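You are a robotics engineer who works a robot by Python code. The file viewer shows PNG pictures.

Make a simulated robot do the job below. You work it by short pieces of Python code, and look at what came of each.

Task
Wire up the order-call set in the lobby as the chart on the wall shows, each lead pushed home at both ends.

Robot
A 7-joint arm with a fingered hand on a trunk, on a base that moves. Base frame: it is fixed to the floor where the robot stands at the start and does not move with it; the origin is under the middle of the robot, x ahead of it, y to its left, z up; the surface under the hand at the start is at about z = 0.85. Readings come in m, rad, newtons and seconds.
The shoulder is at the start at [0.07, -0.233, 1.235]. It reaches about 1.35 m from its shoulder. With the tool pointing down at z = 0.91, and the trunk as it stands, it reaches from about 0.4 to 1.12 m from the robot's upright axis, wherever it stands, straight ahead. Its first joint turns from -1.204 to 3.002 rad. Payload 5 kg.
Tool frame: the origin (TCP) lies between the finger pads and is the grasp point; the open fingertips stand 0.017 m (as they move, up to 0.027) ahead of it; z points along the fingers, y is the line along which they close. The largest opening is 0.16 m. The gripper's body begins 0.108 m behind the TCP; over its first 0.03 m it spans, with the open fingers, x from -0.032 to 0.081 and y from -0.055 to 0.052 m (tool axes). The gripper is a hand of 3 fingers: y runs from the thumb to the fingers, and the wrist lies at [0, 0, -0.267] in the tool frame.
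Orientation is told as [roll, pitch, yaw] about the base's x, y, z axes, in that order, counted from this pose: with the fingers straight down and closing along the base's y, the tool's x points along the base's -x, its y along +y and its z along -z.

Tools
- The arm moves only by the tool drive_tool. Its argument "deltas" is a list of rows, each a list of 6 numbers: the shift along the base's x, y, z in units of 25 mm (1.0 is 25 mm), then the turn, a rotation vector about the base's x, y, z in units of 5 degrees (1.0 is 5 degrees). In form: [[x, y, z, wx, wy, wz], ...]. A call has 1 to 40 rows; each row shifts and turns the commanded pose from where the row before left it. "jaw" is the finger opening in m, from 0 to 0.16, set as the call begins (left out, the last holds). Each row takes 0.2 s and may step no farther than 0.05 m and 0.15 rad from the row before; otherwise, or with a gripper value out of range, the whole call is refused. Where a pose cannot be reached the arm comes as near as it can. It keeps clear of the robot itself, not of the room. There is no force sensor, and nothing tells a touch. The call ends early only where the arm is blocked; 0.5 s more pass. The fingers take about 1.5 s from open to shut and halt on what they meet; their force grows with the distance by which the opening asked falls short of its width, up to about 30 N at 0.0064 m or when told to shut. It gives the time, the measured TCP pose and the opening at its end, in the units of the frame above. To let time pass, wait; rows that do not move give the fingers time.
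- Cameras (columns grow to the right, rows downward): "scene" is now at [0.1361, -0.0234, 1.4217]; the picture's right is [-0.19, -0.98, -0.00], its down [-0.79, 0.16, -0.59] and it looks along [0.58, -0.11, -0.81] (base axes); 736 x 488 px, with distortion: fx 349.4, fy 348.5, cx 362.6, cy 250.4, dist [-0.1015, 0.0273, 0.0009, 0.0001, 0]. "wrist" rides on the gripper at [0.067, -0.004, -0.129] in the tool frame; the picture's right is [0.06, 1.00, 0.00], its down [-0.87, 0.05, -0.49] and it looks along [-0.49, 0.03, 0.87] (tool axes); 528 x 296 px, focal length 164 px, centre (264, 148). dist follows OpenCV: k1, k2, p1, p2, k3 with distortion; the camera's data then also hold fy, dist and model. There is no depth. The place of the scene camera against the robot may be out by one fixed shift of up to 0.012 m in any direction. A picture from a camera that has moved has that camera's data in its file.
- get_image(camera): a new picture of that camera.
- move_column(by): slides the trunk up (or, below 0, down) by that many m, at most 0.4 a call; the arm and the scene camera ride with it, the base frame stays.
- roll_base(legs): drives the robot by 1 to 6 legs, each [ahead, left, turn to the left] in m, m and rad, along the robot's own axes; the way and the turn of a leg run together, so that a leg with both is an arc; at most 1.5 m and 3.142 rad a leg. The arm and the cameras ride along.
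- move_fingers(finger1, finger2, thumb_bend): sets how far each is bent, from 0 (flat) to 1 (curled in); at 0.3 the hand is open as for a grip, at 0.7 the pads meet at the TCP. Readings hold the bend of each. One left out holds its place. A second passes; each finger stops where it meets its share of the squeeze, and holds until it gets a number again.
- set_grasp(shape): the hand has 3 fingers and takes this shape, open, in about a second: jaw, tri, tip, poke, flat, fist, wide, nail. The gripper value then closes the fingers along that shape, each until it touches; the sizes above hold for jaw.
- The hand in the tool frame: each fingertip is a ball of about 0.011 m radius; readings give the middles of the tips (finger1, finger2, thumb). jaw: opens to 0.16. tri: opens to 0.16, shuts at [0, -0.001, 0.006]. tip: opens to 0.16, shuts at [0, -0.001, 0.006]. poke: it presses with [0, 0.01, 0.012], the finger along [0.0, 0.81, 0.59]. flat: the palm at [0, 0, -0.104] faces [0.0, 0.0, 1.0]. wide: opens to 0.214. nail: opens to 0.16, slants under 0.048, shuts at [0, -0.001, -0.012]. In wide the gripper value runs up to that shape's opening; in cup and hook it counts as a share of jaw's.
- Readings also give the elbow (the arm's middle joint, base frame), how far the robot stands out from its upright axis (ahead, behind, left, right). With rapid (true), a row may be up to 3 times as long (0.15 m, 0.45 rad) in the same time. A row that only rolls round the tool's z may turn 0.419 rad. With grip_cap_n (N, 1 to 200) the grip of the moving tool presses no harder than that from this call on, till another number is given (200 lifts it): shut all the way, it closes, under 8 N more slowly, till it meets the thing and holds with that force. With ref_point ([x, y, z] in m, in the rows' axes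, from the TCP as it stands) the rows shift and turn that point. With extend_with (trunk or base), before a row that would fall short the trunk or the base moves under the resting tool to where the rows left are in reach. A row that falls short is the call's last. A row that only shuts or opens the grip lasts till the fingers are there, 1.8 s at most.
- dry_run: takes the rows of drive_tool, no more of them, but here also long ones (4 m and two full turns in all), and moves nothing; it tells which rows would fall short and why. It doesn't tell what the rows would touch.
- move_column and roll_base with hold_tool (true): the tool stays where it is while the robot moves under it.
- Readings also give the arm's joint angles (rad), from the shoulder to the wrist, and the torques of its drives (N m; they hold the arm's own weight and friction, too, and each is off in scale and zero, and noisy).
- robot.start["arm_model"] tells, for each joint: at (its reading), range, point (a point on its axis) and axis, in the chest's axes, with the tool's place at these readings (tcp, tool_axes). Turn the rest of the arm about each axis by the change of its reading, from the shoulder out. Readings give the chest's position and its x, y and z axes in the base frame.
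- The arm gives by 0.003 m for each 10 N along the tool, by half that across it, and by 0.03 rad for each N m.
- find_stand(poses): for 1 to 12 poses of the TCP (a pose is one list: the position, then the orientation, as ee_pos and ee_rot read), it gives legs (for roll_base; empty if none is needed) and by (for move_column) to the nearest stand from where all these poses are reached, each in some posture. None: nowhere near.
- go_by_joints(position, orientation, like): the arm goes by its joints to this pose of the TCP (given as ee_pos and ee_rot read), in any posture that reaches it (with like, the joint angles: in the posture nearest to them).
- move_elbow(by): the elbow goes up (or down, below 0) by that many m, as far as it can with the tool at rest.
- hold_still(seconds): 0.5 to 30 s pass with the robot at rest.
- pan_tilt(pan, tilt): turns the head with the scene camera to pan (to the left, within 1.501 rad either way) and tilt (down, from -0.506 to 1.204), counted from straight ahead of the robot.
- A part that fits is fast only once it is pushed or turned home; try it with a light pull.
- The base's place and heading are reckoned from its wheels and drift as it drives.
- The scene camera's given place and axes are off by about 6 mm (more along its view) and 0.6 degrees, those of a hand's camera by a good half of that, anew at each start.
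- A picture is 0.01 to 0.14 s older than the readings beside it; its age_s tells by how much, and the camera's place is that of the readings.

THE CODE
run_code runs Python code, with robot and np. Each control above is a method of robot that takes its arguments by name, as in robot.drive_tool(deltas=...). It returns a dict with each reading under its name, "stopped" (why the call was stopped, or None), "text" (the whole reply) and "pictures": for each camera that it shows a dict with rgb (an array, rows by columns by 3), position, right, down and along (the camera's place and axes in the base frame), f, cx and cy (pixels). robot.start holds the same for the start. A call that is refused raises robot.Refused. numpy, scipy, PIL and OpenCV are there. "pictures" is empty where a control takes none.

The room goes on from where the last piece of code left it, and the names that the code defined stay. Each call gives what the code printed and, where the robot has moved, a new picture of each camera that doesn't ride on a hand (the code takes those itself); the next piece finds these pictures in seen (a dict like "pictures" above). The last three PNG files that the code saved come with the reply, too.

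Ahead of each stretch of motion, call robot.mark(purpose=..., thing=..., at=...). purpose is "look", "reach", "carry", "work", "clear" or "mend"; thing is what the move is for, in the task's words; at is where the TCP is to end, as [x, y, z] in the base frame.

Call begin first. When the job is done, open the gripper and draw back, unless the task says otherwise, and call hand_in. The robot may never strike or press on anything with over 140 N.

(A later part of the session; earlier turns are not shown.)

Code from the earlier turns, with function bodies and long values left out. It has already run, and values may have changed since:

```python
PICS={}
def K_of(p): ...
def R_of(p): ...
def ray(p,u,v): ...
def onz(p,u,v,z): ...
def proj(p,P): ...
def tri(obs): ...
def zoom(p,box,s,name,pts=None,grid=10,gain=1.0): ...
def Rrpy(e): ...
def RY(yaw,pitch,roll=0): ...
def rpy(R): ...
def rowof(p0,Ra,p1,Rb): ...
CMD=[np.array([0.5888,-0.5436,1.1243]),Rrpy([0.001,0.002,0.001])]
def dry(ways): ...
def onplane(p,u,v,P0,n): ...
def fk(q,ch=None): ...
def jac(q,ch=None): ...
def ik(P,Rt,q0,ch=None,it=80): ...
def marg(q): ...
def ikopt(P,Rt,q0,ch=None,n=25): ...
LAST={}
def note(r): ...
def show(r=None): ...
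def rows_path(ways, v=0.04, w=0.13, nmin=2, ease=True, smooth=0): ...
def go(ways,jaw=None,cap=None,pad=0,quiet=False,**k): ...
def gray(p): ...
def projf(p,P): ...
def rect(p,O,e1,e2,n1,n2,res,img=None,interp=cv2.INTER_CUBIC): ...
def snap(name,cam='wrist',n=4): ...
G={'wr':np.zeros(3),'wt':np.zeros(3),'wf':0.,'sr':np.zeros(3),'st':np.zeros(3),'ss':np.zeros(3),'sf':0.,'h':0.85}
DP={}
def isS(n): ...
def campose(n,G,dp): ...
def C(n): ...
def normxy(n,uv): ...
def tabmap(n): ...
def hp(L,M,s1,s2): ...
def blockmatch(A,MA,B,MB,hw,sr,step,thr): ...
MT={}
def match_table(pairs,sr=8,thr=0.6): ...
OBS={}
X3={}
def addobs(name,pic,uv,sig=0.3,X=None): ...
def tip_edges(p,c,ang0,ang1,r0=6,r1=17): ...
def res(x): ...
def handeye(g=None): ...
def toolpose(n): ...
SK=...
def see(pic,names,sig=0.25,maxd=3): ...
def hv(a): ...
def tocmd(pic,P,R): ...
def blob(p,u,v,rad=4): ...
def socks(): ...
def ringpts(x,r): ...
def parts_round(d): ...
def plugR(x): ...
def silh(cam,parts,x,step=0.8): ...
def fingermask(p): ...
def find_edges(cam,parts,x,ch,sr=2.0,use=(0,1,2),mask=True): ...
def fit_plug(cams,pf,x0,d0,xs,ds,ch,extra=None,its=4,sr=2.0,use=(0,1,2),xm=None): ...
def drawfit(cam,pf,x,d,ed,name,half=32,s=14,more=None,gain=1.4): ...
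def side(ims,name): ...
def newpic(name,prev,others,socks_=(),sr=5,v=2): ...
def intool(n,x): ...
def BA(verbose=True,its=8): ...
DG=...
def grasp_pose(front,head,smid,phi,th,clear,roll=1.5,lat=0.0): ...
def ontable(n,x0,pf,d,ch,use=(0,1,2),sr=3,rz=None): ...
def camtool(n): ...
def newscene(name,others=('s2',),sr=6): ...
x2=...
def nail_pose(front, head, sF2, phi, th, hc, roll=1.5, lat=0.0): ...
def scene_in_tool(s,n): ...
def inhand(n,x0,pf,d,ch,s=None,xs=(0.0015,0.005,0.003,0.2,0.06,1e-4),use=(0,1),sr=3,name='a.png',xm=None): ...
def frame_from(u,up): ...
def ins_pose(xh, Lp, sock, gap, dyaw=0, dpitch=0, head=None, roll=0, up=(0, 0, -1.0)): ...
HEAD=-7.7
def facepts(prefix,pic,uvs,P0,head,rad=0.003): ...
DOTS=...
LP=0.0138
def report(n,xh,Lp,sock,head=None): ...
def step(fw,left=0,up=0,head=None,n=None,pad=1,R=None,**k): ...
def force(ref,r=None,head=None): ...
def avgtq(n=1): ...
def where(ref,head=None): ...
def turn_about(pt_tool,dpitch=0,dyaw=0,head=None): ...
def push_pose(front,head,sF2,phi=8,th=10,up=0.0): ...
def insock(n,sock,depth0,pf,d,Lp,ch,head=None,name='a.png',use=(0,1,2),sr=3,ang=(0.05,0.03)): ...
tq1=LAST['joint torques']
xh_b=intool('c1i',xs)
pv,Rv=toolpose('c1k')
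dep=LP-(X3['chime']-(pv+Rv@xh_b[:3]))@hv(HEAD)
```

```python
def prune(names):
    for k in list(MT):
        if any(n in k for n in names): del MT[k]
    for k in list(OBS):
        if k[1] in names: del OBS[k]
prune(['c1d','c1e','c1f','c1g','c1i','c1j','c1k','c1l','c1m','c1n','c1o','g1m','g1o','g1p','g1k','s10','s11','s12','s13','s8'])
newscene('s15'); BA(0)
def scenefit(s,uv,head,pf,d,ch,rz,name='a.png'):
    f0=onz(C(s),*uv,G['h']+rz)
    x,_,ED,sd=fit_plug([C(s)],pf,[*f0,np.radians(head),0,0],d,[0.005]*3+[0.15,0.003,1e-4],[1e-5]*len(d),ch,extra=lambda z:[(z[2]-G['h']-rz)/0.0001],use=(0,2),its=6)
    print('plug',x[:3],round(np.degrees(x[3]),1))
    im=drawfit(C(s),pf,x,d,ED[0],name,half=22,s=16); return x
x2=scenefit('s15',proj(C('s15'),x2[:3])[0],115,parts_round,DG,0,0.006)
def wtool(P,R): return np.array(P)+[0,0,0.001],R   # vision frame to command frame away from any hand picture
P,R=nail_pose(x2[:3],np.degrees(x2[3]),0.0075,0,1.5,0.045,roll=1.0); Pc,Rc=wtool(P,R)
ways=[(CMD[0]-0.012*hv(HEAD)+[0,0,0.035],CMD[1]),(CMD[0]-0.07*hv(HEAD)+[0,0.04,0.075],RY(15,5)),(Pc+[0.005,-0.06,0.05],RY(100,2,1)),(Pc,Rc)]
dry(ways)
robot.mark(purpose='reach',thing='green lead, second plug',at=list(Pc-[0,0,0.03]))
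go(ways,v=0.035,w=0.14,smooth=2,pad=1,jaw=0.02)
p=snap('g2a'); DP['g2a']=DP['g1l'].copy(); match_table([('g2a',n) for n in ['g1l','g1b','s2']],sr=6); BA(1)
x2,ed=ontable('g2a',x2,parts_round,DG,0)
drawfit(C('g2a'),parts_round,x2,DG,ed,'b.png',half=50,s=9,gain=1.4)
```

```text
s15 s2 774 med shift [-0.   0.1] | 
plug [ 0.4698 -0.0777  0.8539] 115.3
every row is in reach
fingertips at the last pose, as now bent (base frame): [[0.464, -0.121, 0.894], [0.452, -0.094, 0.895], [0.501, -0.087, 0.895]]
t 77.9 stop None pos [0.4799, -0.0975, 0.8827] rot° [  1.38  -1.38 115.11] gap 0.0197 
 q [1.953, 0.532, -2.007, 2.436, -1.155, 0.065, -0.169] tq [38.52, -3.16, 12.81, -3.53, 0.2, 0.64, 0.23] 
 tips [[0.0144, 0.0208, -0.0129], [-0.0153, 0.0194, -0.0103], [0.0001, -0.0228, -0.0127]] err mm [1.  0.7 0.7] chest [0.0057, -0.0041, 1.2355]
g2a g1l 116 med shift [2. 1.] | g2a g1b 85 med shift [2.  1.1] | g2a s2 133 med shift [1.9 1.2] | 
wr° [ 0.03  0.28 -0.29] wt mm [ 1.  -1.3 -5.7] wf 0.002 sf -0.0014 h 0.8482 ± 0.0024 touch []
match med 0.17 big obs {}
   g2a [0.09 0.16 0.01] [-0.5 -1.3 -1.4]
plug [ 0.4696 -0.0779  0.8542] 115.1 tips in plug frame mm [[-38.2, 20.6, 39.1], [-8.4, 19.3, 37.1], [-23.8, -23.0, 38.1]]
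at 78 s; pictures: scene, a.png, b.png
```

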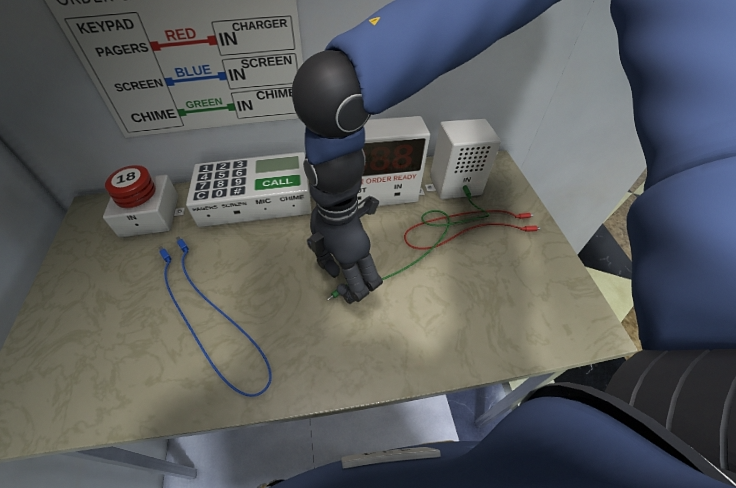

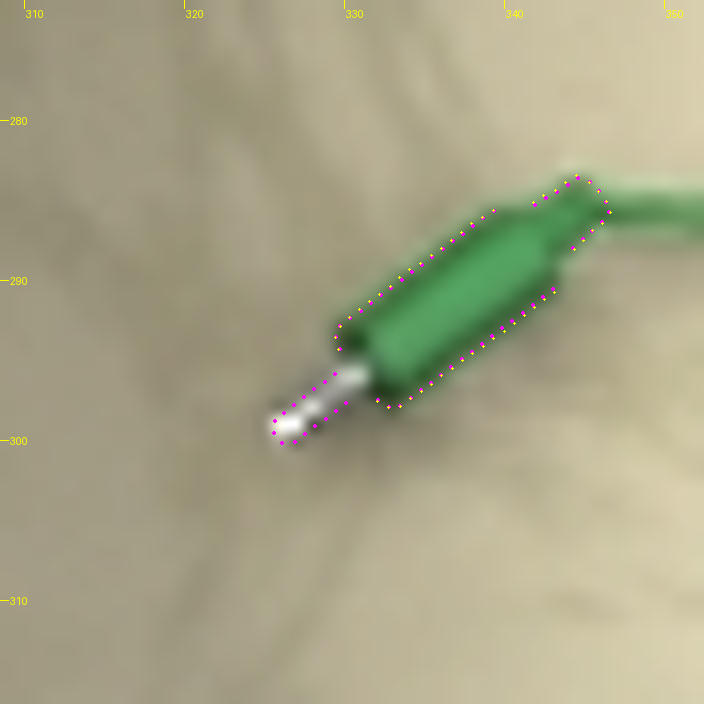

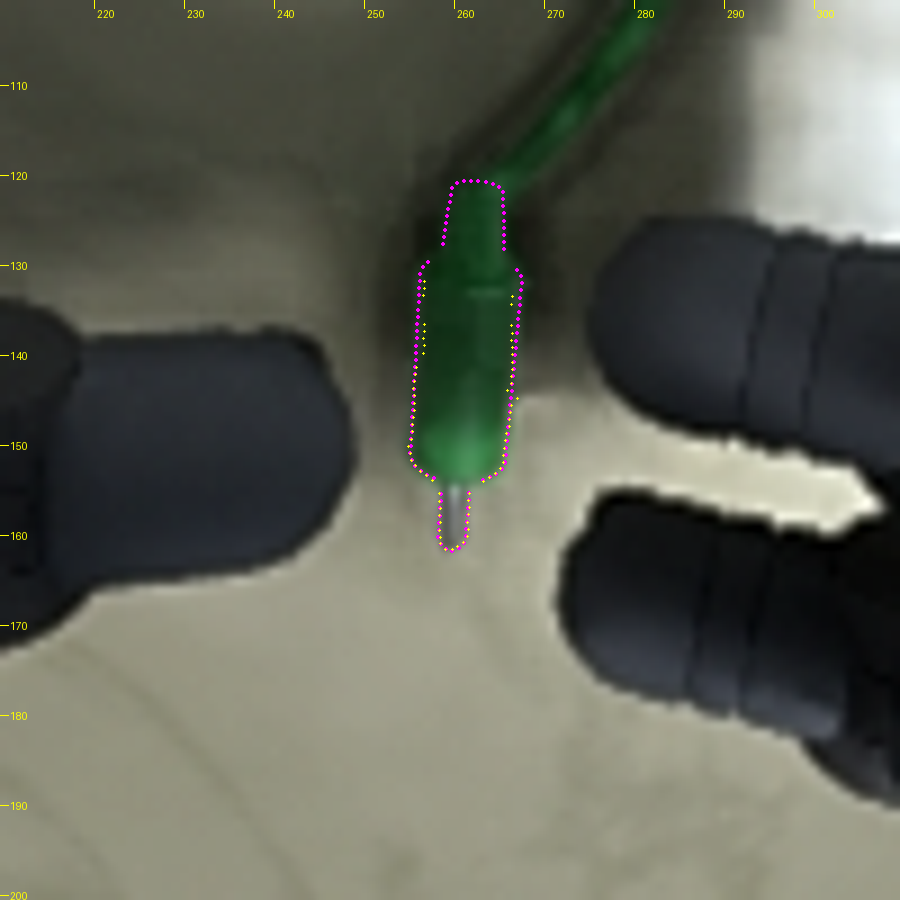

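```python
def pick(tag,prev,x,pf,d,ch,sF2,rz=None,phi=0,th=1.5,roll=1.0,hc=0.0135,others=('s2',),lat=0.0,jaw=None):
    P,R=nail_pose(x[:3],np.degrees(x[3]),sF2,phi,th,hc,roll=roll,lat=lat); Pc,Rc=tocmd(prev,P,R)
    go([(Pc+[0,0,0.012],Rc),(Pc,Rc)],v=0.009,pad=1,jaw=jaw)
    newpic(tag+'d',prev,list(others),v=0)
    x,ed=ontable(tag+'d',x,pf,d,ch,rz=rz); return x,ed
def closelift(tag,ref):
    go([(CMD[0],CMD[1])],jaw=0.0,cap=6,nmin=3,quiet=True)
    snap(tag+'e'); DP[tag+'e']=DP[ref].copy()
    go([(CMD[0]+[0,0,0.018],CMD[1])],v=0.008,ease=False,quiet=True)
    go([(CMD[0]+[0,0,0.012],CMD[1])],jaw=0.0,cap=18,nmin=3,ease=False,quiet=True)
    go([(CMD[0]+[0,0,0.012],CMD[1])],jaw=0.0,cap=30,nmin=3,pad=1,ease=False)
x2,ed=pick('g2','g2a',x2,parts_round,DG,0,0.0078)
xin=intool('g2d',x2); print(xin)
robot.mark(purpose='carry',thing='green lead, second plug',at=list(X3['kchime']-0.04*hv(HEAD)))
closelift('g2','g2d')
p=newpic('g2f','g2a',['g1l','s2'],v=0); newscene('s16'); BA(0)
xh=inhand('g2f',xin+[0,0,-0.001,-0.05,-0.05,0],parts_round,DG,0,'s16',xs=(0.001,0.005,0.003,0.2,0.06,1e-4))
side([drawfit(camtool(n),parts_round,xin,DG,None,None,half=30,s=10,gain=1.8) for n in ['g2d','g2e','g2f']],'b.png')
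```

```text
t 79.5 stop None pos [0.4789, -0.0957, 0.8517] rot° [  0.63  -1.72 115.22] gap 0.0197 
 q [1.908, 0.522, -2.04, 2.429, -1.138, -0.012, -0.176] tq [39.23, -2.57, 12.62, -3.22, 0.25, 0.44, 0.2] 
 tips [[0.0144, 0.0208, -0.0129], [-0.0153, 0.0194, -0.0103], [0.0001, -0.0228, -0.0127]] err mm [ 0.2  1.6 -0.3] chest [0.0053, -0.0046, 1.2352]
g2d g2a 117 med shift [-1. -0.] | g2d s2 131 med shift [-1.  -0.1] | 
tool vis [ 0.4782 -0.0981  0.8509] [  0.71  -1.57 115.18] tips clear mm [4.2 2.4 3.9]
plug [ 0.4695 -0.078   0.8543] 113.9 tips in plug frame mm [[-37.1, 20.5, 9.3], [-7.3, 19.8, 7.5], [-21.8, -22.8, 8.9]]
[-0.0219 -0.0007 -0.0029 -3.1184  0.0268  3.1286]
t 84.8 stop None pos [0.4795, -0.0968, 0.8949] rot° [  0.63  -1.55 115.05] gap 0.0 
 q [1.983, 0.539, -2.0, 2.45, -1.148, 0.08, -0.159] tq [37.43, -3.65, 14.0, -4.73, 0.08, 0.59, 0.22] 
 tips [[0.0162, 0.0062, -0.0094], [-0.0149, 0.0113, -0.0105], [0.0002, -0.015, -0.0117]] err mm [0.8 0.5 0.9] chest [0.0051, -0.0026, 1.2337]
g2f g2a 160 med shift [-0.8  0.3] | g2f g1l 127 med shift [-0.8  0.3] | g2f s2 163 med shift [-0.8  0.3] | 
tool vis [ 0.4779 -0.099   0.893 ] [  0.66  -1.54 115.17] tips clear mm [42.5 44.5 45. ]
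s16 s2 718 med shift [0.1 0.1] | 
in hand mm [-22.2  -2.4  -2.7] dir [-1.     0.027 -0.001] sd [0.24 0.12 0.36] [0.5 2.1] edges [28, 23]
at 88 s; pictures: scene, a.png, b.png
```

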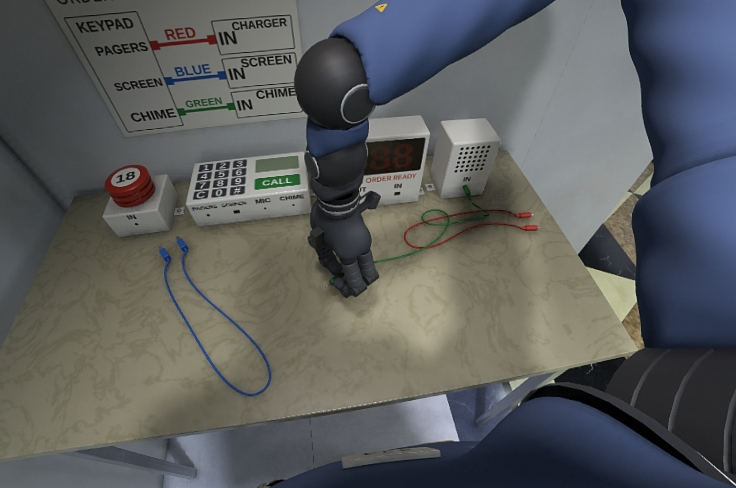

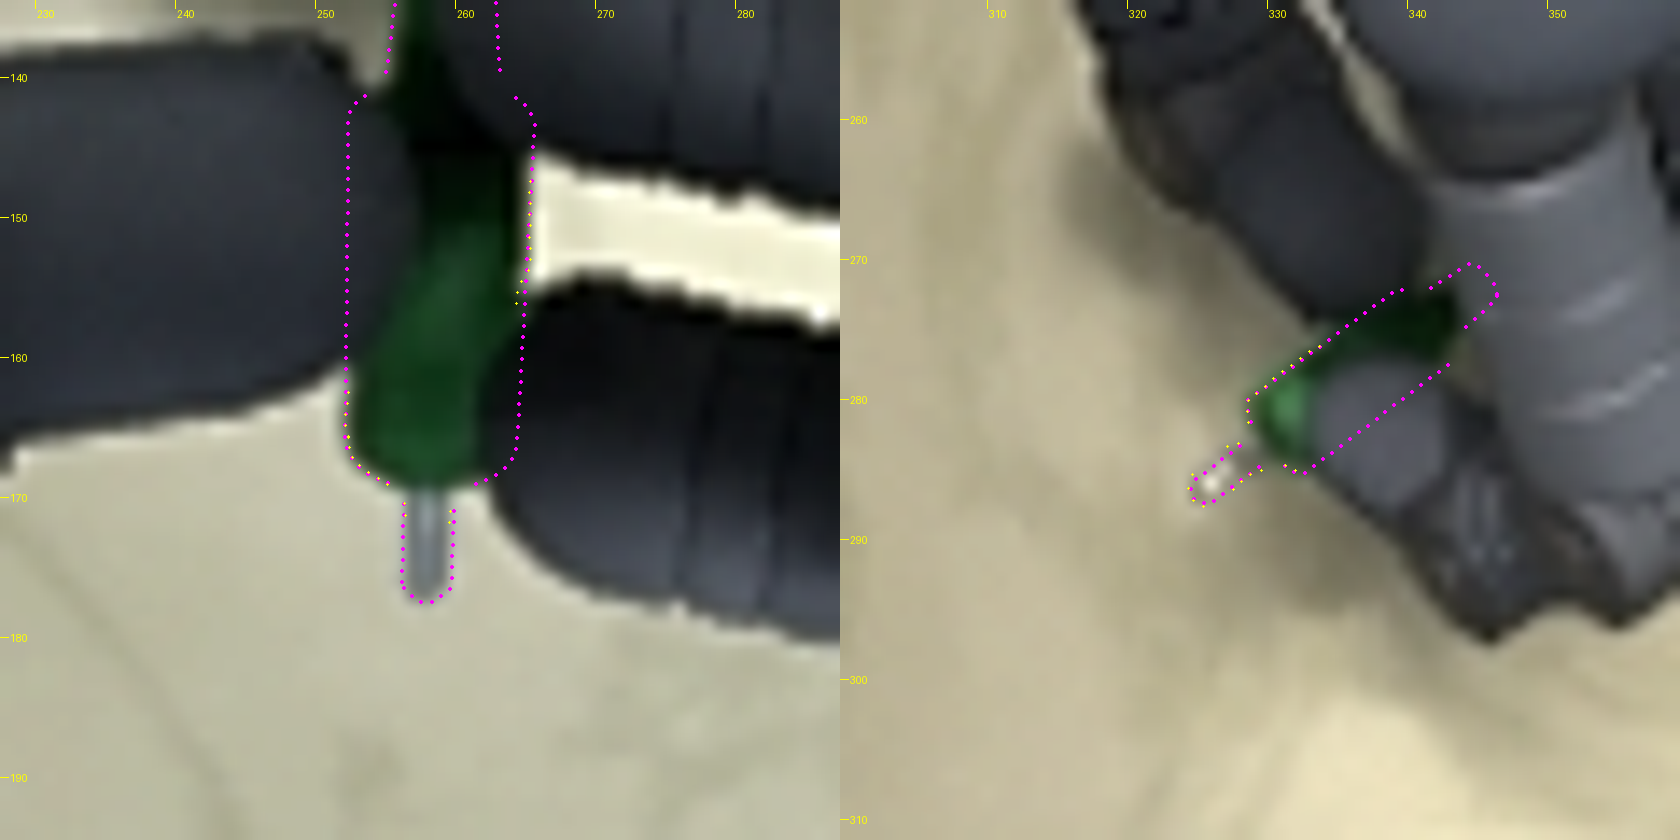

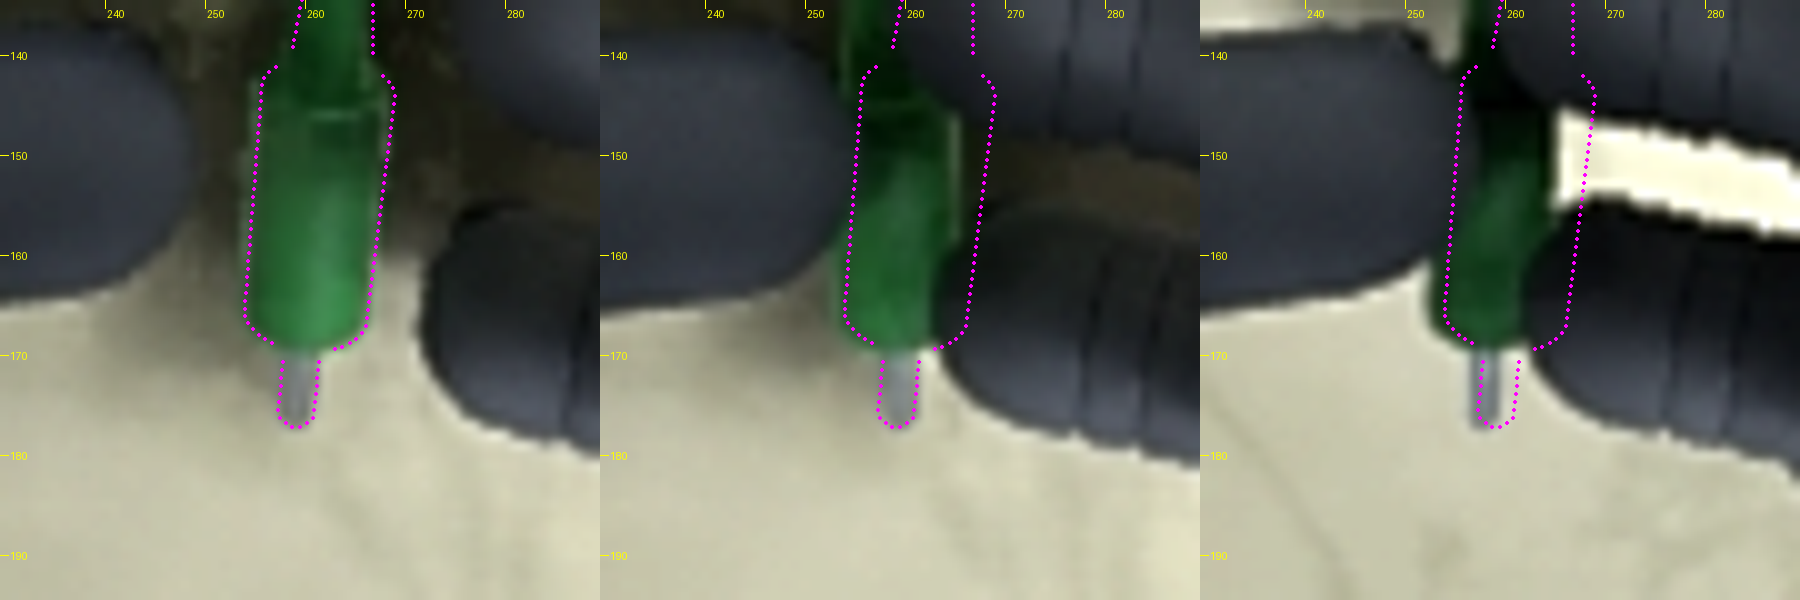

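```python
sock=X3['kchime'].copy()
P,R=ins_pose(xh,LP,sock+[0,0,0.008],0.04,dpitch=0); Pc,Rc=wtool(P,R)
ways=[(CMD[0]+[0.03,0.01,0.02],RY(80,1,0.5)),(Pc+[-0.03,0,0.015],RY(8,0,0)),(Pc,Rc)]
dry(ways+[(Pc+0.055*hv(HEAD)-[0,0,0.008],Rc)])
go(ways,v=0.03,w=0.14,smooth=3,pad=1)
KS=['pagers','kscreen','mic','kchime']
p=snap('k1a'); DP['k1a']=np.zeros(6); match_table([('k1a',n) for n in ['g1b','g1l','s2']],sr=6); BA(0)
zoom(p,(0,0,528,296),3,'w.png',grid=50,gain=1.2,pts=proj(C('k1a'),[X3[n] for n in SK]))
xh2=inhand('k1a',xh,parts_round,DG,0,xs=(0.0002,0.005,0.003,0.2,0.04,1e-4))
```

```text
every row is in reach
fingertips at the last pose, as now bent (base frame): [[0.664, -0.033, 0.893], [0.694, -0.034, 0.894], [0.675, -0.057, 0.895]]
t 95.4 stop None pos [0.6227, -0.0353, 0.8922] rot° [-0.11  0.11 -9.11] gap 0.0 
 q [1.899, 0.428, -1.941, 2.093, -1.23, 0.147, 1.791] tq [45.06, -1.28, 15.62, -6.18, 0.12, 0.57, 0.11] 
 tips [[0.0162, 0.0062, -0.0094], [-0.0149, 0.0113, -0.0105], [0.0002, -0.015, -0.0117]] err mm [-1.3  0.1  1.8] chest [0.0055, -0.0034, 1.2348]
k1a g1b 4 med shift [-0.1  1.7] | k1a g1l 17 med shift [-0.4  0.9] | k1a s2 68 med shift [-0.9  0.8] | 
in hand mm [-22.2  -2.   -3.9] dir [-0.999  0.045 -0.005] sd [0.2  0.17 0.49] [0.7 2.3] edges [21]
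at 95 s; pictures: scene, w.png, a.png
```

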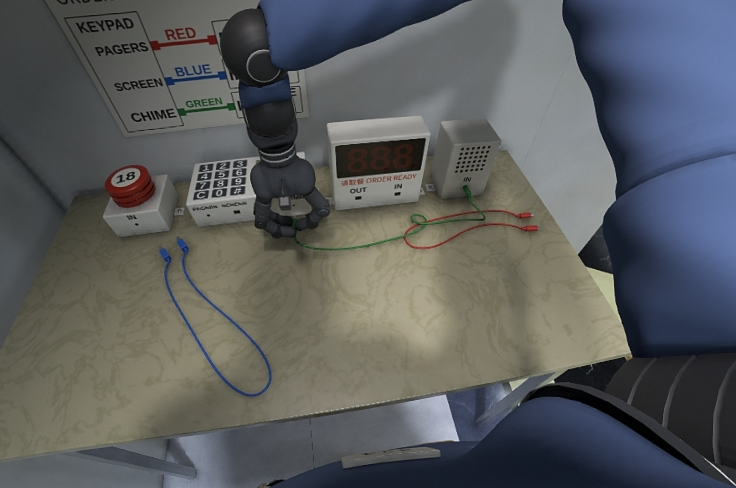

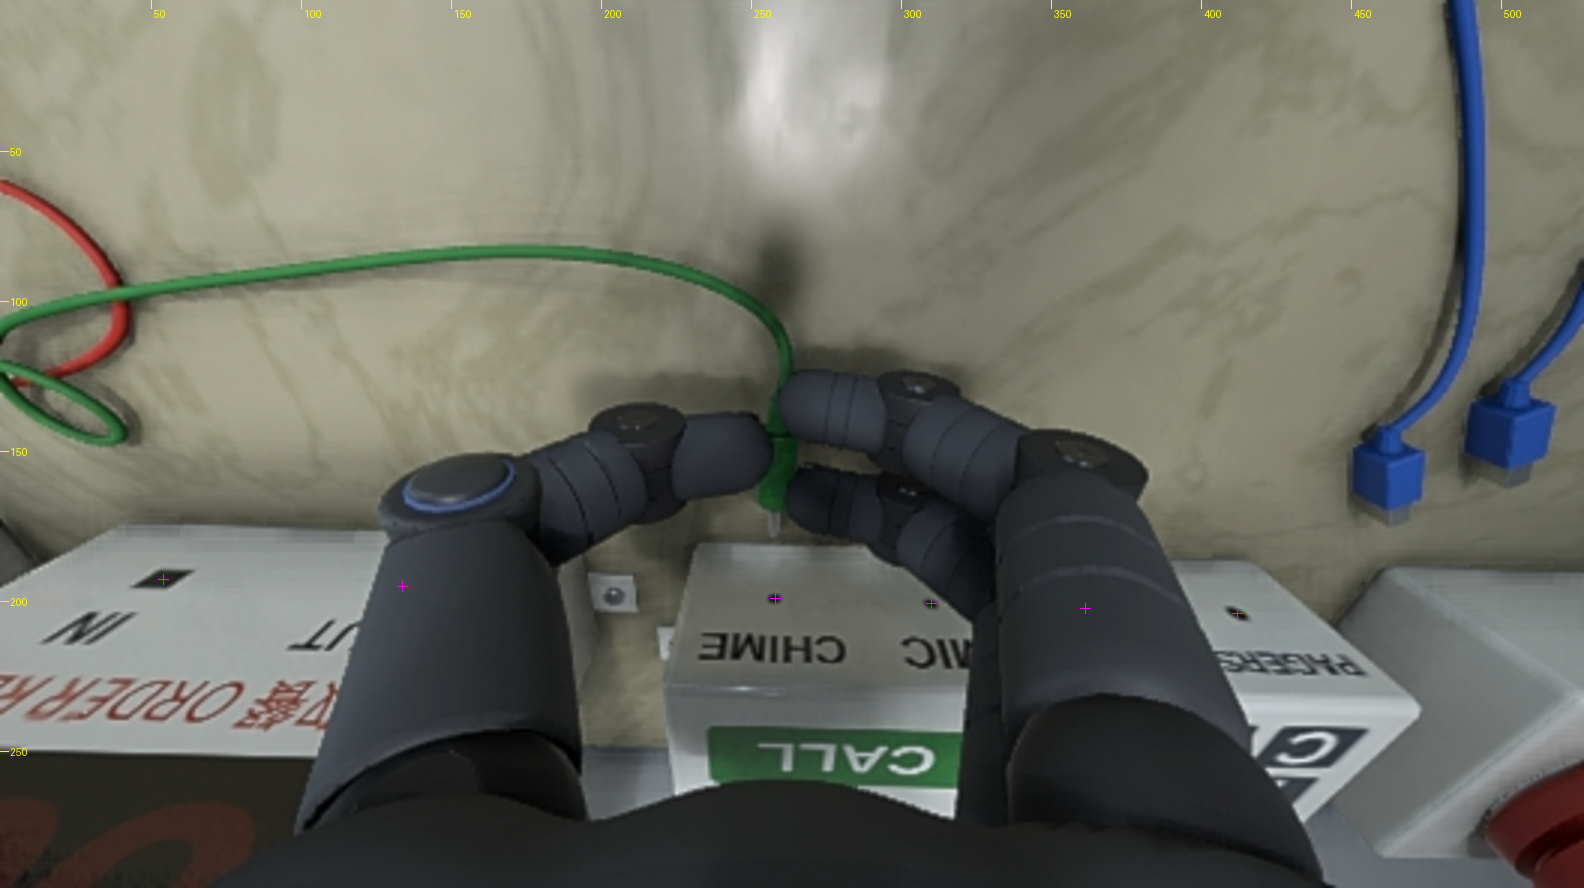

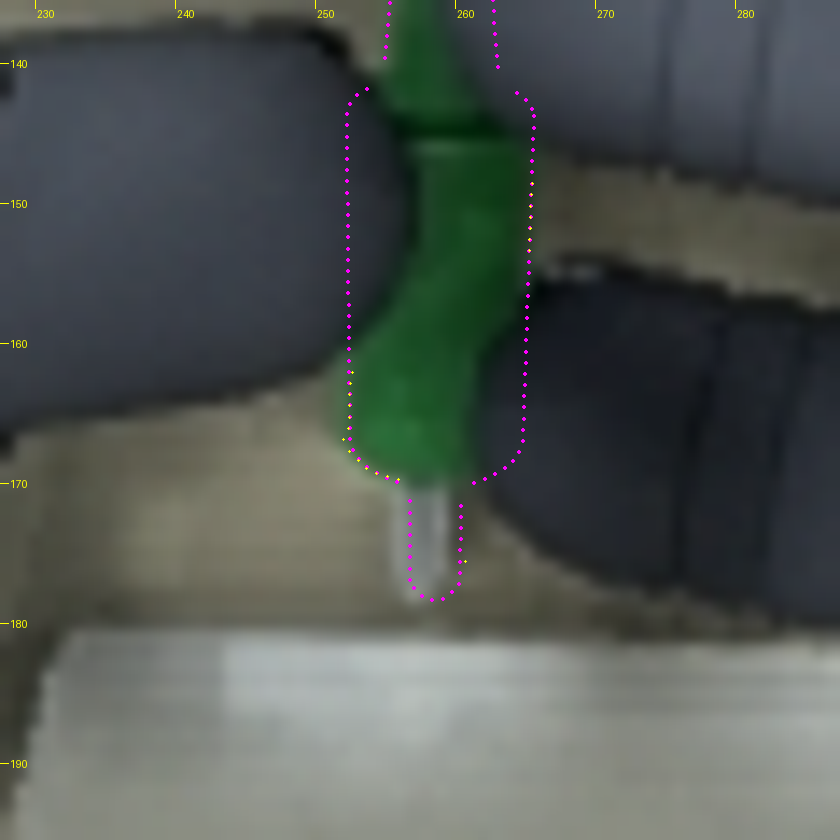

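```python
see('k1a',['kchime','mic','pagers','screen']); BA(1); print(X3['kchime'])
xh=xh2.copy(); xh[1]=-0.0026; xh[3]=np.arctan2(0.022,-1)
P,R=ins_pose(xh,LP,X3['kchime'],0.006,dpitch=0); Pc,Rc=tocmd('k1a',P,R)
go([(Pc-0.012*hv(HEAD),Rc),(Pc,Rc)],v=0.009,pad=1)
p=newpic('k1b','k1a',['s2'],['kchime','mic','pagers','screen'],v=1)
xh2=inhand('k1b',xh,parts_round,DG,0,xs=(0.0002,0.005,0.003,0.2,0.04,1e-4),name=None,sr=1.5)
report('k1b',xh2,LP,X3['kchime']); tq0=LAST['joint torques']
drawfit(camtool('k1b'),parts_round,xh2,DG,None,'a.png',half=26,s=20,more=proj(C('k1b'),[X3['kchime']]))
zoom(p,(0,0,528,296),3,'w.png',grid=50,gain=1.2,pts=proj(C('k1b'),[X3[n] for n in SK]))
```

```text
wr° [ 0.04  0.26 -0.3 ] wt mm [ 1.1 -1.3 -5.7] wf 0.0023 sf -0.0012 h 0.8493 ± 0.0022 touch []
match med 0.17 big obs {}
   k1a [0.16 0.05 0.  ] [-0.   0.5 -0.9]
[ 0.6981 -0.0496  0.885 ]
t 97.0 stop None pos [0.6551, -0.0399, 0.8809] rot° [-0.11  0.11 -9.  ] gap 0.0 
 q [1.89, 0.424, -1.962, 2.018, -1.222, 0.152, 1.719] tq [46.16, -1.47, 17.38, -5.65, -0.14, 0.49, 0.31] 
 tips [[0.0162, 0.0062, -0.0094], [-0.0149, 0.0113, -0.0105], [0.0002, -0.015, -0.0117]] err mm [-2.  -0.8 -0.4] chest [0.0051, -0.0045, 1.2323]
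k1b k1a 47 med shift [0.3 0.6] | k1b s2 66 med shift [0.7 0.5] | 
wr° [ 0.04  0.27 -0.3 ] wt mm [ 1.1 -1.3 -5.7] wf 0.0024 sf -0.0012 h 0.849 ± 0.0022 touch []
match med 0.17 big obs {('mic', 'k1b'): [-8.8, -0.2]}
   k1b [ 0.17  0.07 -0.  ] [-0.7 -0.2 -0.2]
tool vis [ 0.6555 -0.0405  0.8806] [-0.05  0.33 -8.98] tips clear mm [30.1 31.  32.4]
in hand mm [-22.2  -2.2  -4.4] dir [-0.999 -0.031 -0.011] sd [0.2  0.19 0.55] [3.2 2.3] edges [15]
tip rel socket: in -7.59 left -0.36 up 0.19 mm; yaw -3.1 pitch 0.3
at 97 s; pictures: scene, a.png, w.png
```

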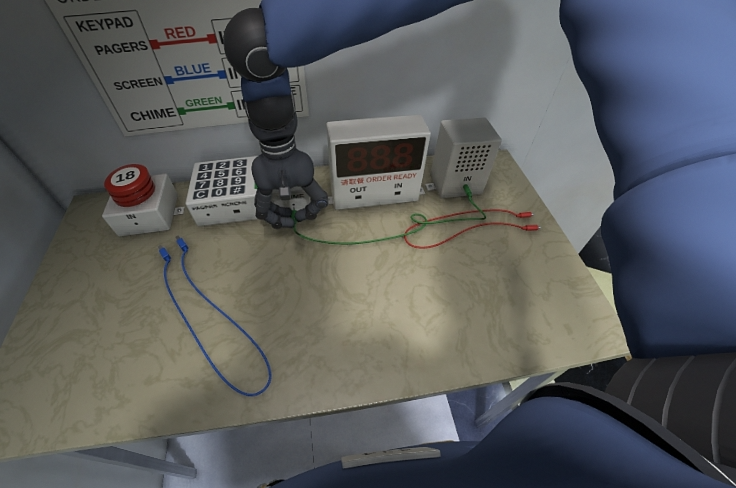

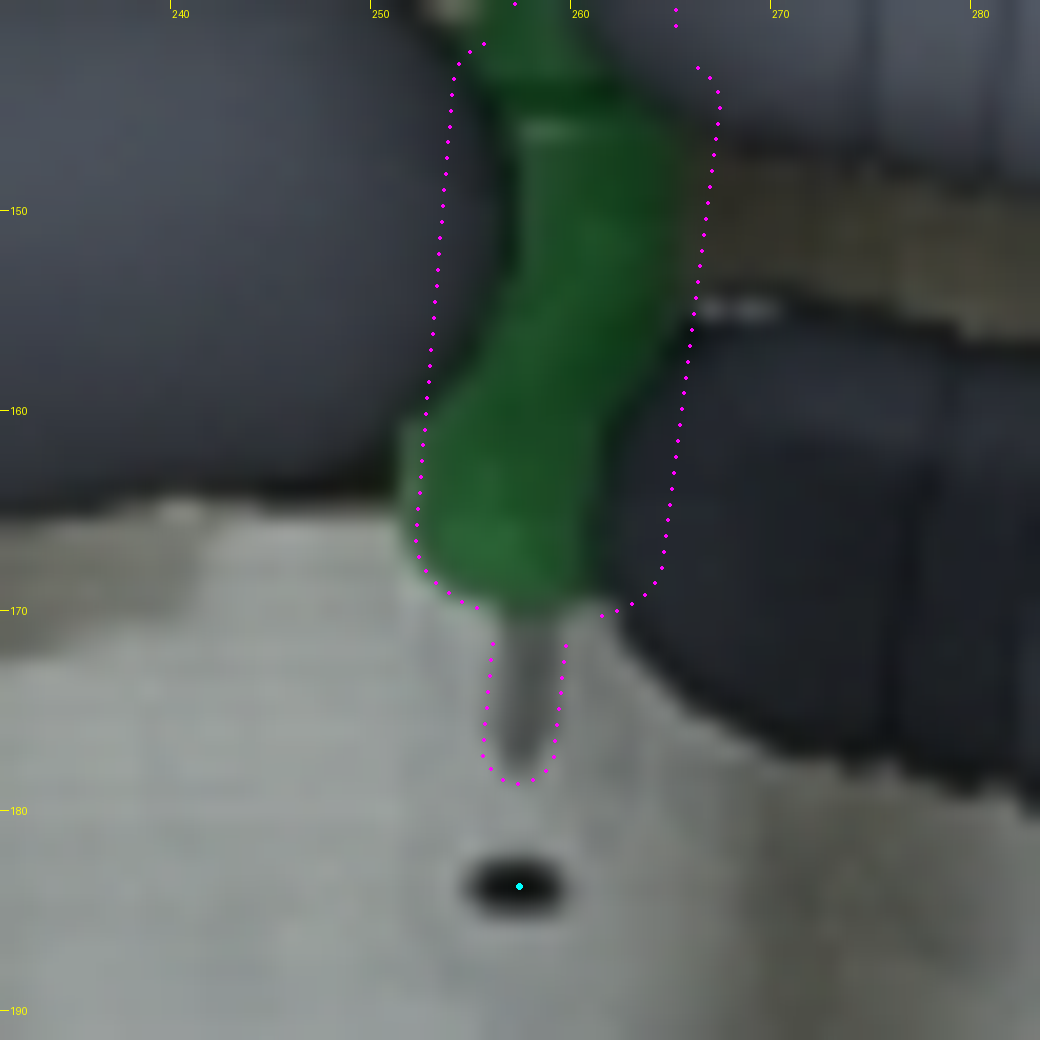

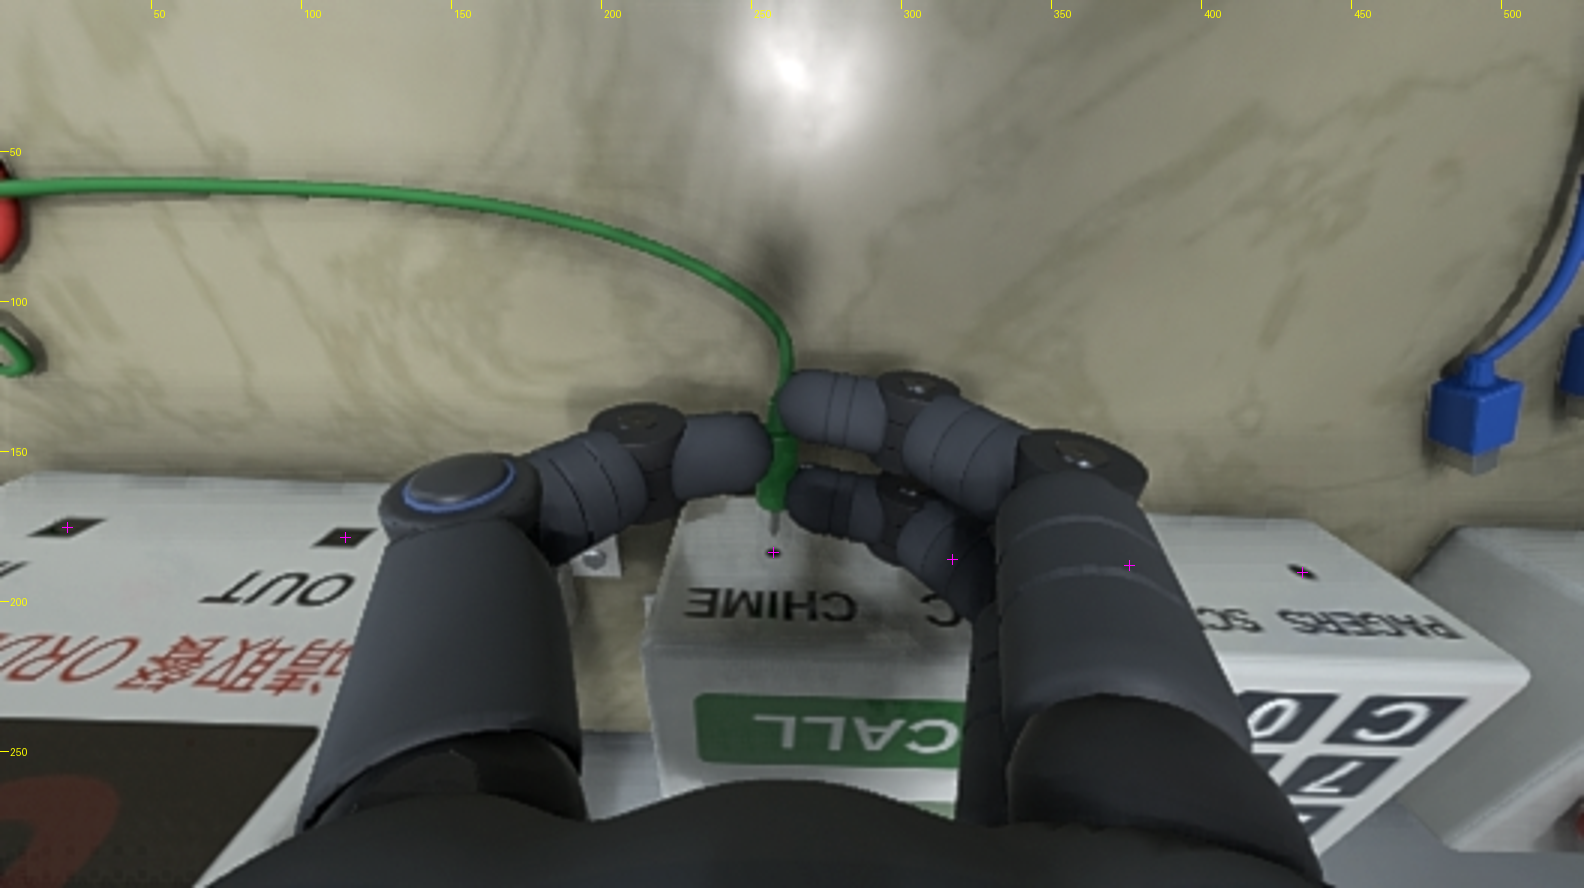

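```python
del OBS[('mic','k1b')]
def setdir(xh,y,z):
    xh=xh.copy(); xh[3]=np.arctan2(y,-1); xh[4]=np.arctan2(z,1); return xh
xh=setdir(xh,0.02,-0.03); xh[:3]=[-0.0222,-0.00265,-0.0041]
ct=camtool('k1b'); print(proj(ct,[xh[:3]+s*plugR(xh)[:,0] for s in(LP,0.005,0)]))
d=report('k1b',xh,LP,X3['kchime'])
tipT=xh[:3]+LP*plugR(xh)[:,0]
robot.mark(purpose='work',thing='green lead into keypad CHIME',at=list(CMD[0]+0.021*hv(HEAD)))
Pn,Rn=turn_about(tipT,dpitch=-1.2)
Pn=Pn-(d-(d@hv(HEAD))*hv(HEAD))
go([(Pn+0.003*hv(HEAD),Rn),(Pn+0.0095*hv(HEAD),Rn)],v=0.003,ease=False,pad=1); force(tq0)
p=newpic('k1c','k1b',['k1a','s2'],['pagers','screen'],v=0)
d=report('k1c',xh,LP,X3['kchime'])
drawfit(camtool('k1c'),parts_round,xh,DG,None,'a.png',half=26,s=20,more=proj(C('k1c'),[X3['kchime']]))
```

```text
[[257.5384 178.1114]
 [257.8265 170.9236]
 [257.9969 166.6743]]
tip rel socket: in -7.58 left -0.13 up 0.16 mm; yaw -0.1 pitch 1.4
t 98.1 stop None pos [0.6648, -0.0391, 0.8833] rot° [ 0.11  1.32 -8.94] gap 0.0 
 q [1.885, 0.428, -1.96, 1.986, -1.222, 0.178, 1.689] tq [48.16, -1.71, 15.51, -7.24, 0.04, 0.02, 0.12] 
 tips [[0.0162, 0.0062, -0.0094], [-0.0149, 0.0113, -0.0105], [0.0002, -0.015, -0.0117]] err mm [-1.6  1.2  1.4] chest [0.0048, -0.0045, 1.2323]
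hand pushes: forward 2.1 left 0.2 up -1.4 N
k1c k1b 68 med shift [1.1 0.2] | k1c k1a 46 med shift [1.2 0.3] | k1c s2 68 med shift [1.1 0.1] | 
tool vis [ 0.6645 -0.0407  0.8812] [ 0.18  1.43 -9.01] tips clear mm [31.2 31.6 33.1]
tip rel socket: in 1.38 left 0.49 up 0.22 mm; yaw -0.2 pitch 0.3
at 98 s; pictures: scene, a.png
```

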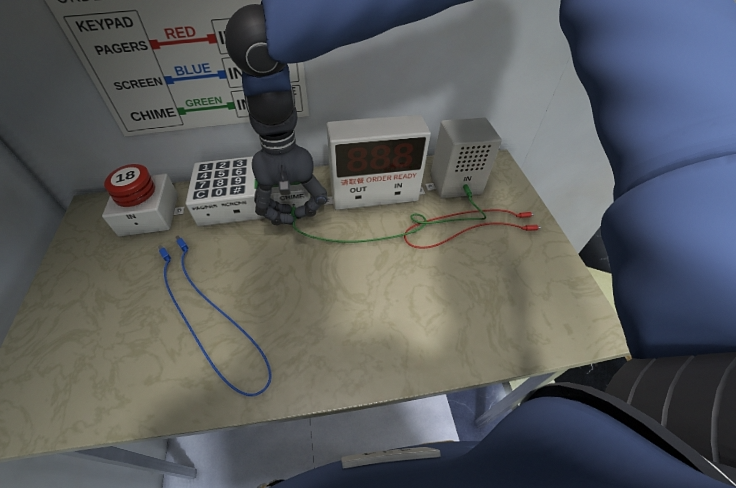

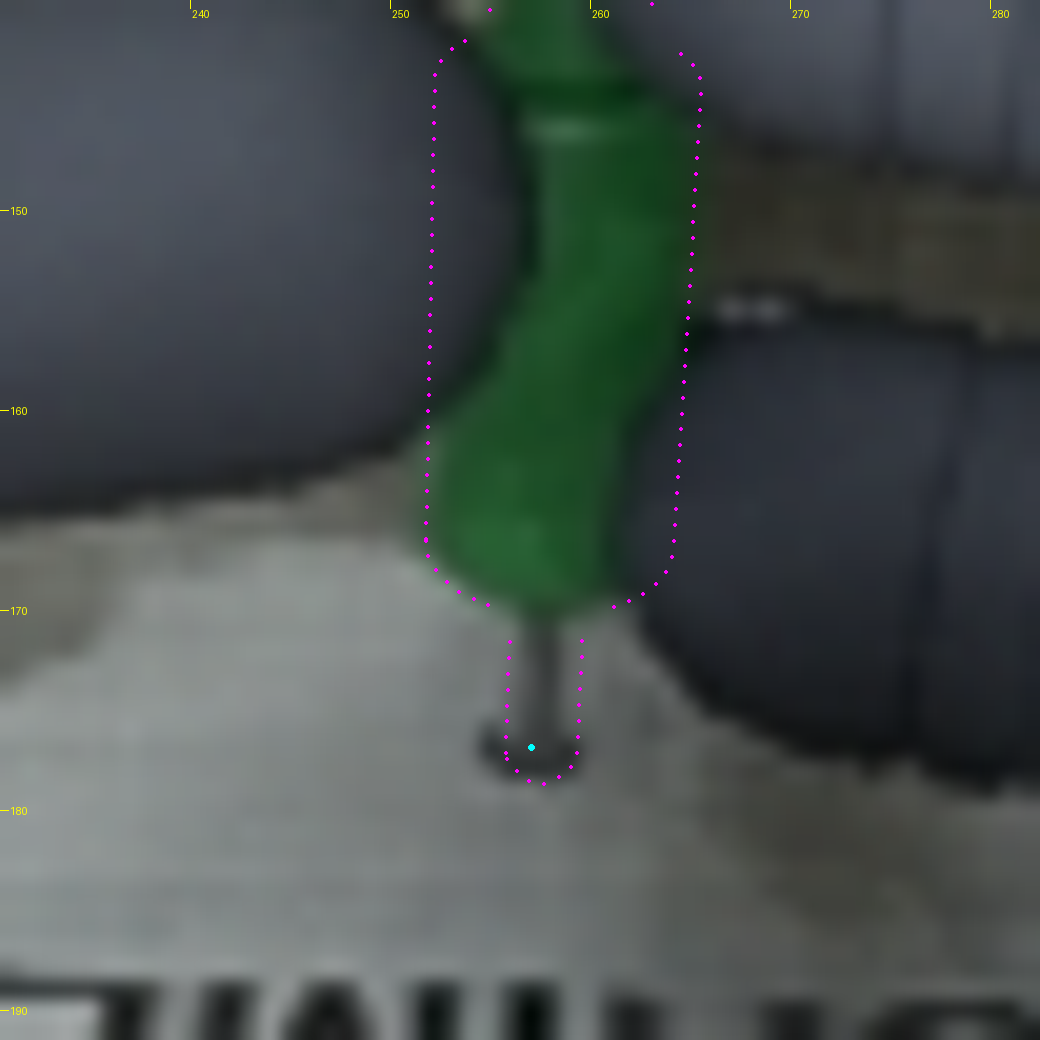

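```python
step(9,-0.5,-0.15); force(tq0); where(tq0)
p=newpic('k1d','k1c',['k1b','s2'],['pagers','screen'],v=0)
d=report('k1d',xh,LP,X3['kchime'])
drawfit(camtool('k1d'),parts_round,xh,DG,None,'a.png',half=26,s=20,more=proj(C('k1d'),[X3['kchime']]))
```

```text
t 99.3 stop None pos [0.6714, -0.0415, 0.8831] rot° [ 0.17  1.32 -8.82] gap 0.0 
 q [1.885, 0.428, -1.962, 1.969, -1.223, 0.182, 1.669] tq [48.8, 0.36, 16.05, -10.92, -0.22, -1.74, 0.24] 
 tips [[0.0162, 0.0062, -0.0094], [-0.0149, 0.0113, -0.0105], [0.0002, -0.015, -0.0117]] err mm [-3.9  0.5  1.3] chest [0.0049, -0.0033, 1.2316]
hand pushes: forward 8.8 left 0.2 up -2.1 N
[-0.03, 0, 0] [ 9.   0.2 -2.3] [2.7] | forward only [8.6] [5.1]
[-0.03, 0.045, -0.02] [ 9.   1.  -2.3] [10.8] | forward only [8.5] [13.4]
[-0.03, 0.07, -0.05] [ 9.1  1.6 -2. ] [23.9] | forward only [8.6] [26.8]
[-0.03, 0, -0.06] [11.   0.4 -2.4] [1.6] | forward only [10.5] [4.2]
[-0.032, 0, -0.115] [13.4  0.9 -2.3] [5.7] | forward only [12.7] [8.1]
[-0.032, 0.03, -0.115] [12.7  1.8 -2.3] [14.3] | forward only [11.8] [17.8]
k1d k1c 71 med shift [-0.2  0.5] | k1d k1b 62 med shift [-0.1  0.4] | k1d s2 71 med shift [-0.3  0.5] | 
tool vis [ 0.6714 -0.0419  0.8814] [ 0.15  1.37 -8.89] tips clear mm [31.5 31.9 33.4]
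tip rel socket: in 8.30 left 0.28 up 0.53 mm; yaw -0.1 pitch 0.4
at 99 s; pictures: scene, a.png
```

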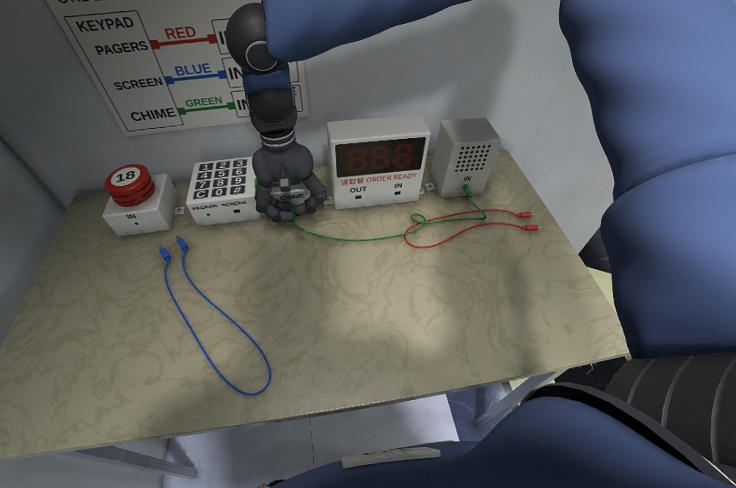

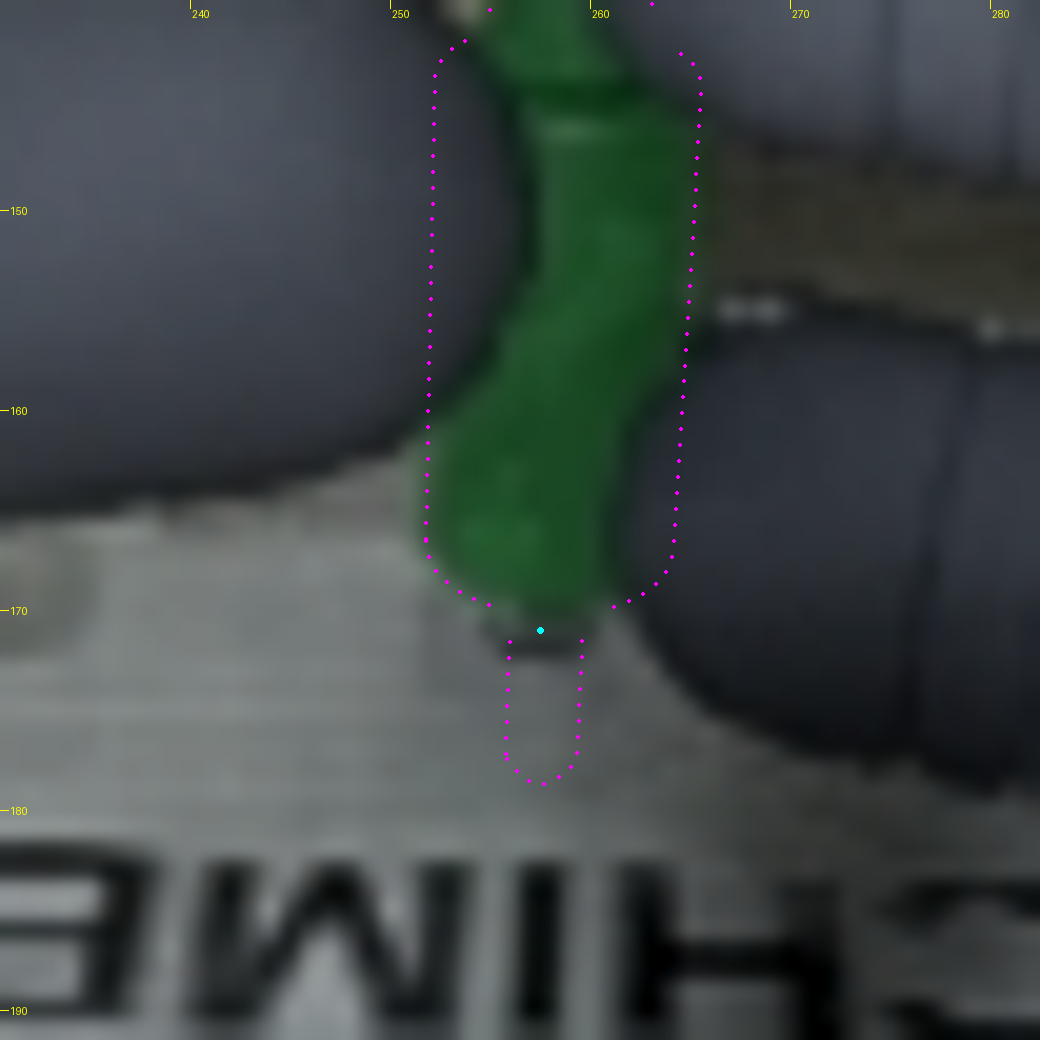

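```python
def regrip(tag,prev,sock,gap,sF2,others,socks_,phi=8,th=8,ease=2.5,jaw=0.022,up=-0.0012,lat=0.0008):
    front=sock-gap*hv(HEAD)
    P,R=push_pose(front,HEAD,sF2,phi=phi,th=th,up=up); P=P+lat*hv(HEAD+90)
    go([(CMD[0]-ease/1e3*hv(HEAD),CMD[1])],nmin=1,quiet=True)
    go([(CMD[0],CMD[1])],jaw=jaw,nmin=2,quiet=True)
    Pc=P+[0.0005,0.0005,0.0005]
    go([(Pc,R)],v=0.005,w=0.06,pad=1)
    newpic(tag,prev,list(others),socks_,v=0)
regrip('k1e','k1d',X3['kchime'],0.0055,0.0125,['k1b','s2'],['pagers'])
xs=insock('k1e',X3['kchime'],0.0083,parts_round,DG,LP,0,use=(0,2),ang=(0.05,0.015)); tq1=LAST['joint torques']
```

```text
t 102.6 stop None pos [0.6699, -0.045, 0.8726] rot° [-0.06 -7.79  0.  ] gap 0.0227 
 q [1.895, 0.428, -1.995, 2.072, -1.19, -0.014, 1.604] tq [45.05, -1.29, 15.68, -6.24, 0.15, 0.32, 0.24] 
 tips [[0.015, 0.0212, -0.0109], [-0.0149, 0.0212, -0.0125], [-0.0001, -0.0241, -0.0133]] err mm [-0.4 -0.9  0.9] chest [0.0054, -0.0033, 1.2347]
k1e k1d 55 med shift [ 1.  -0.6] | k1e k1b 55 med shift [ 1.1 -0.6] | k1e s2 56 med shift [ 1.  -0.6] | 
tool vis [ 0.6693 -0.045   0.8708] [-0.02 -7.65 -0.03] tips clear mm [20.  25.6 24.4]
body front from face 5.38 mm (±0.36), yaw -0.8 pitch 0.1 tips in plug frame [[-43.2, 18.2, -4.7], [-14.1, 22.6, 0.8], [-22.0, -24.4, -0.3]]
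at 103 s; pictures: scene, a.png
```

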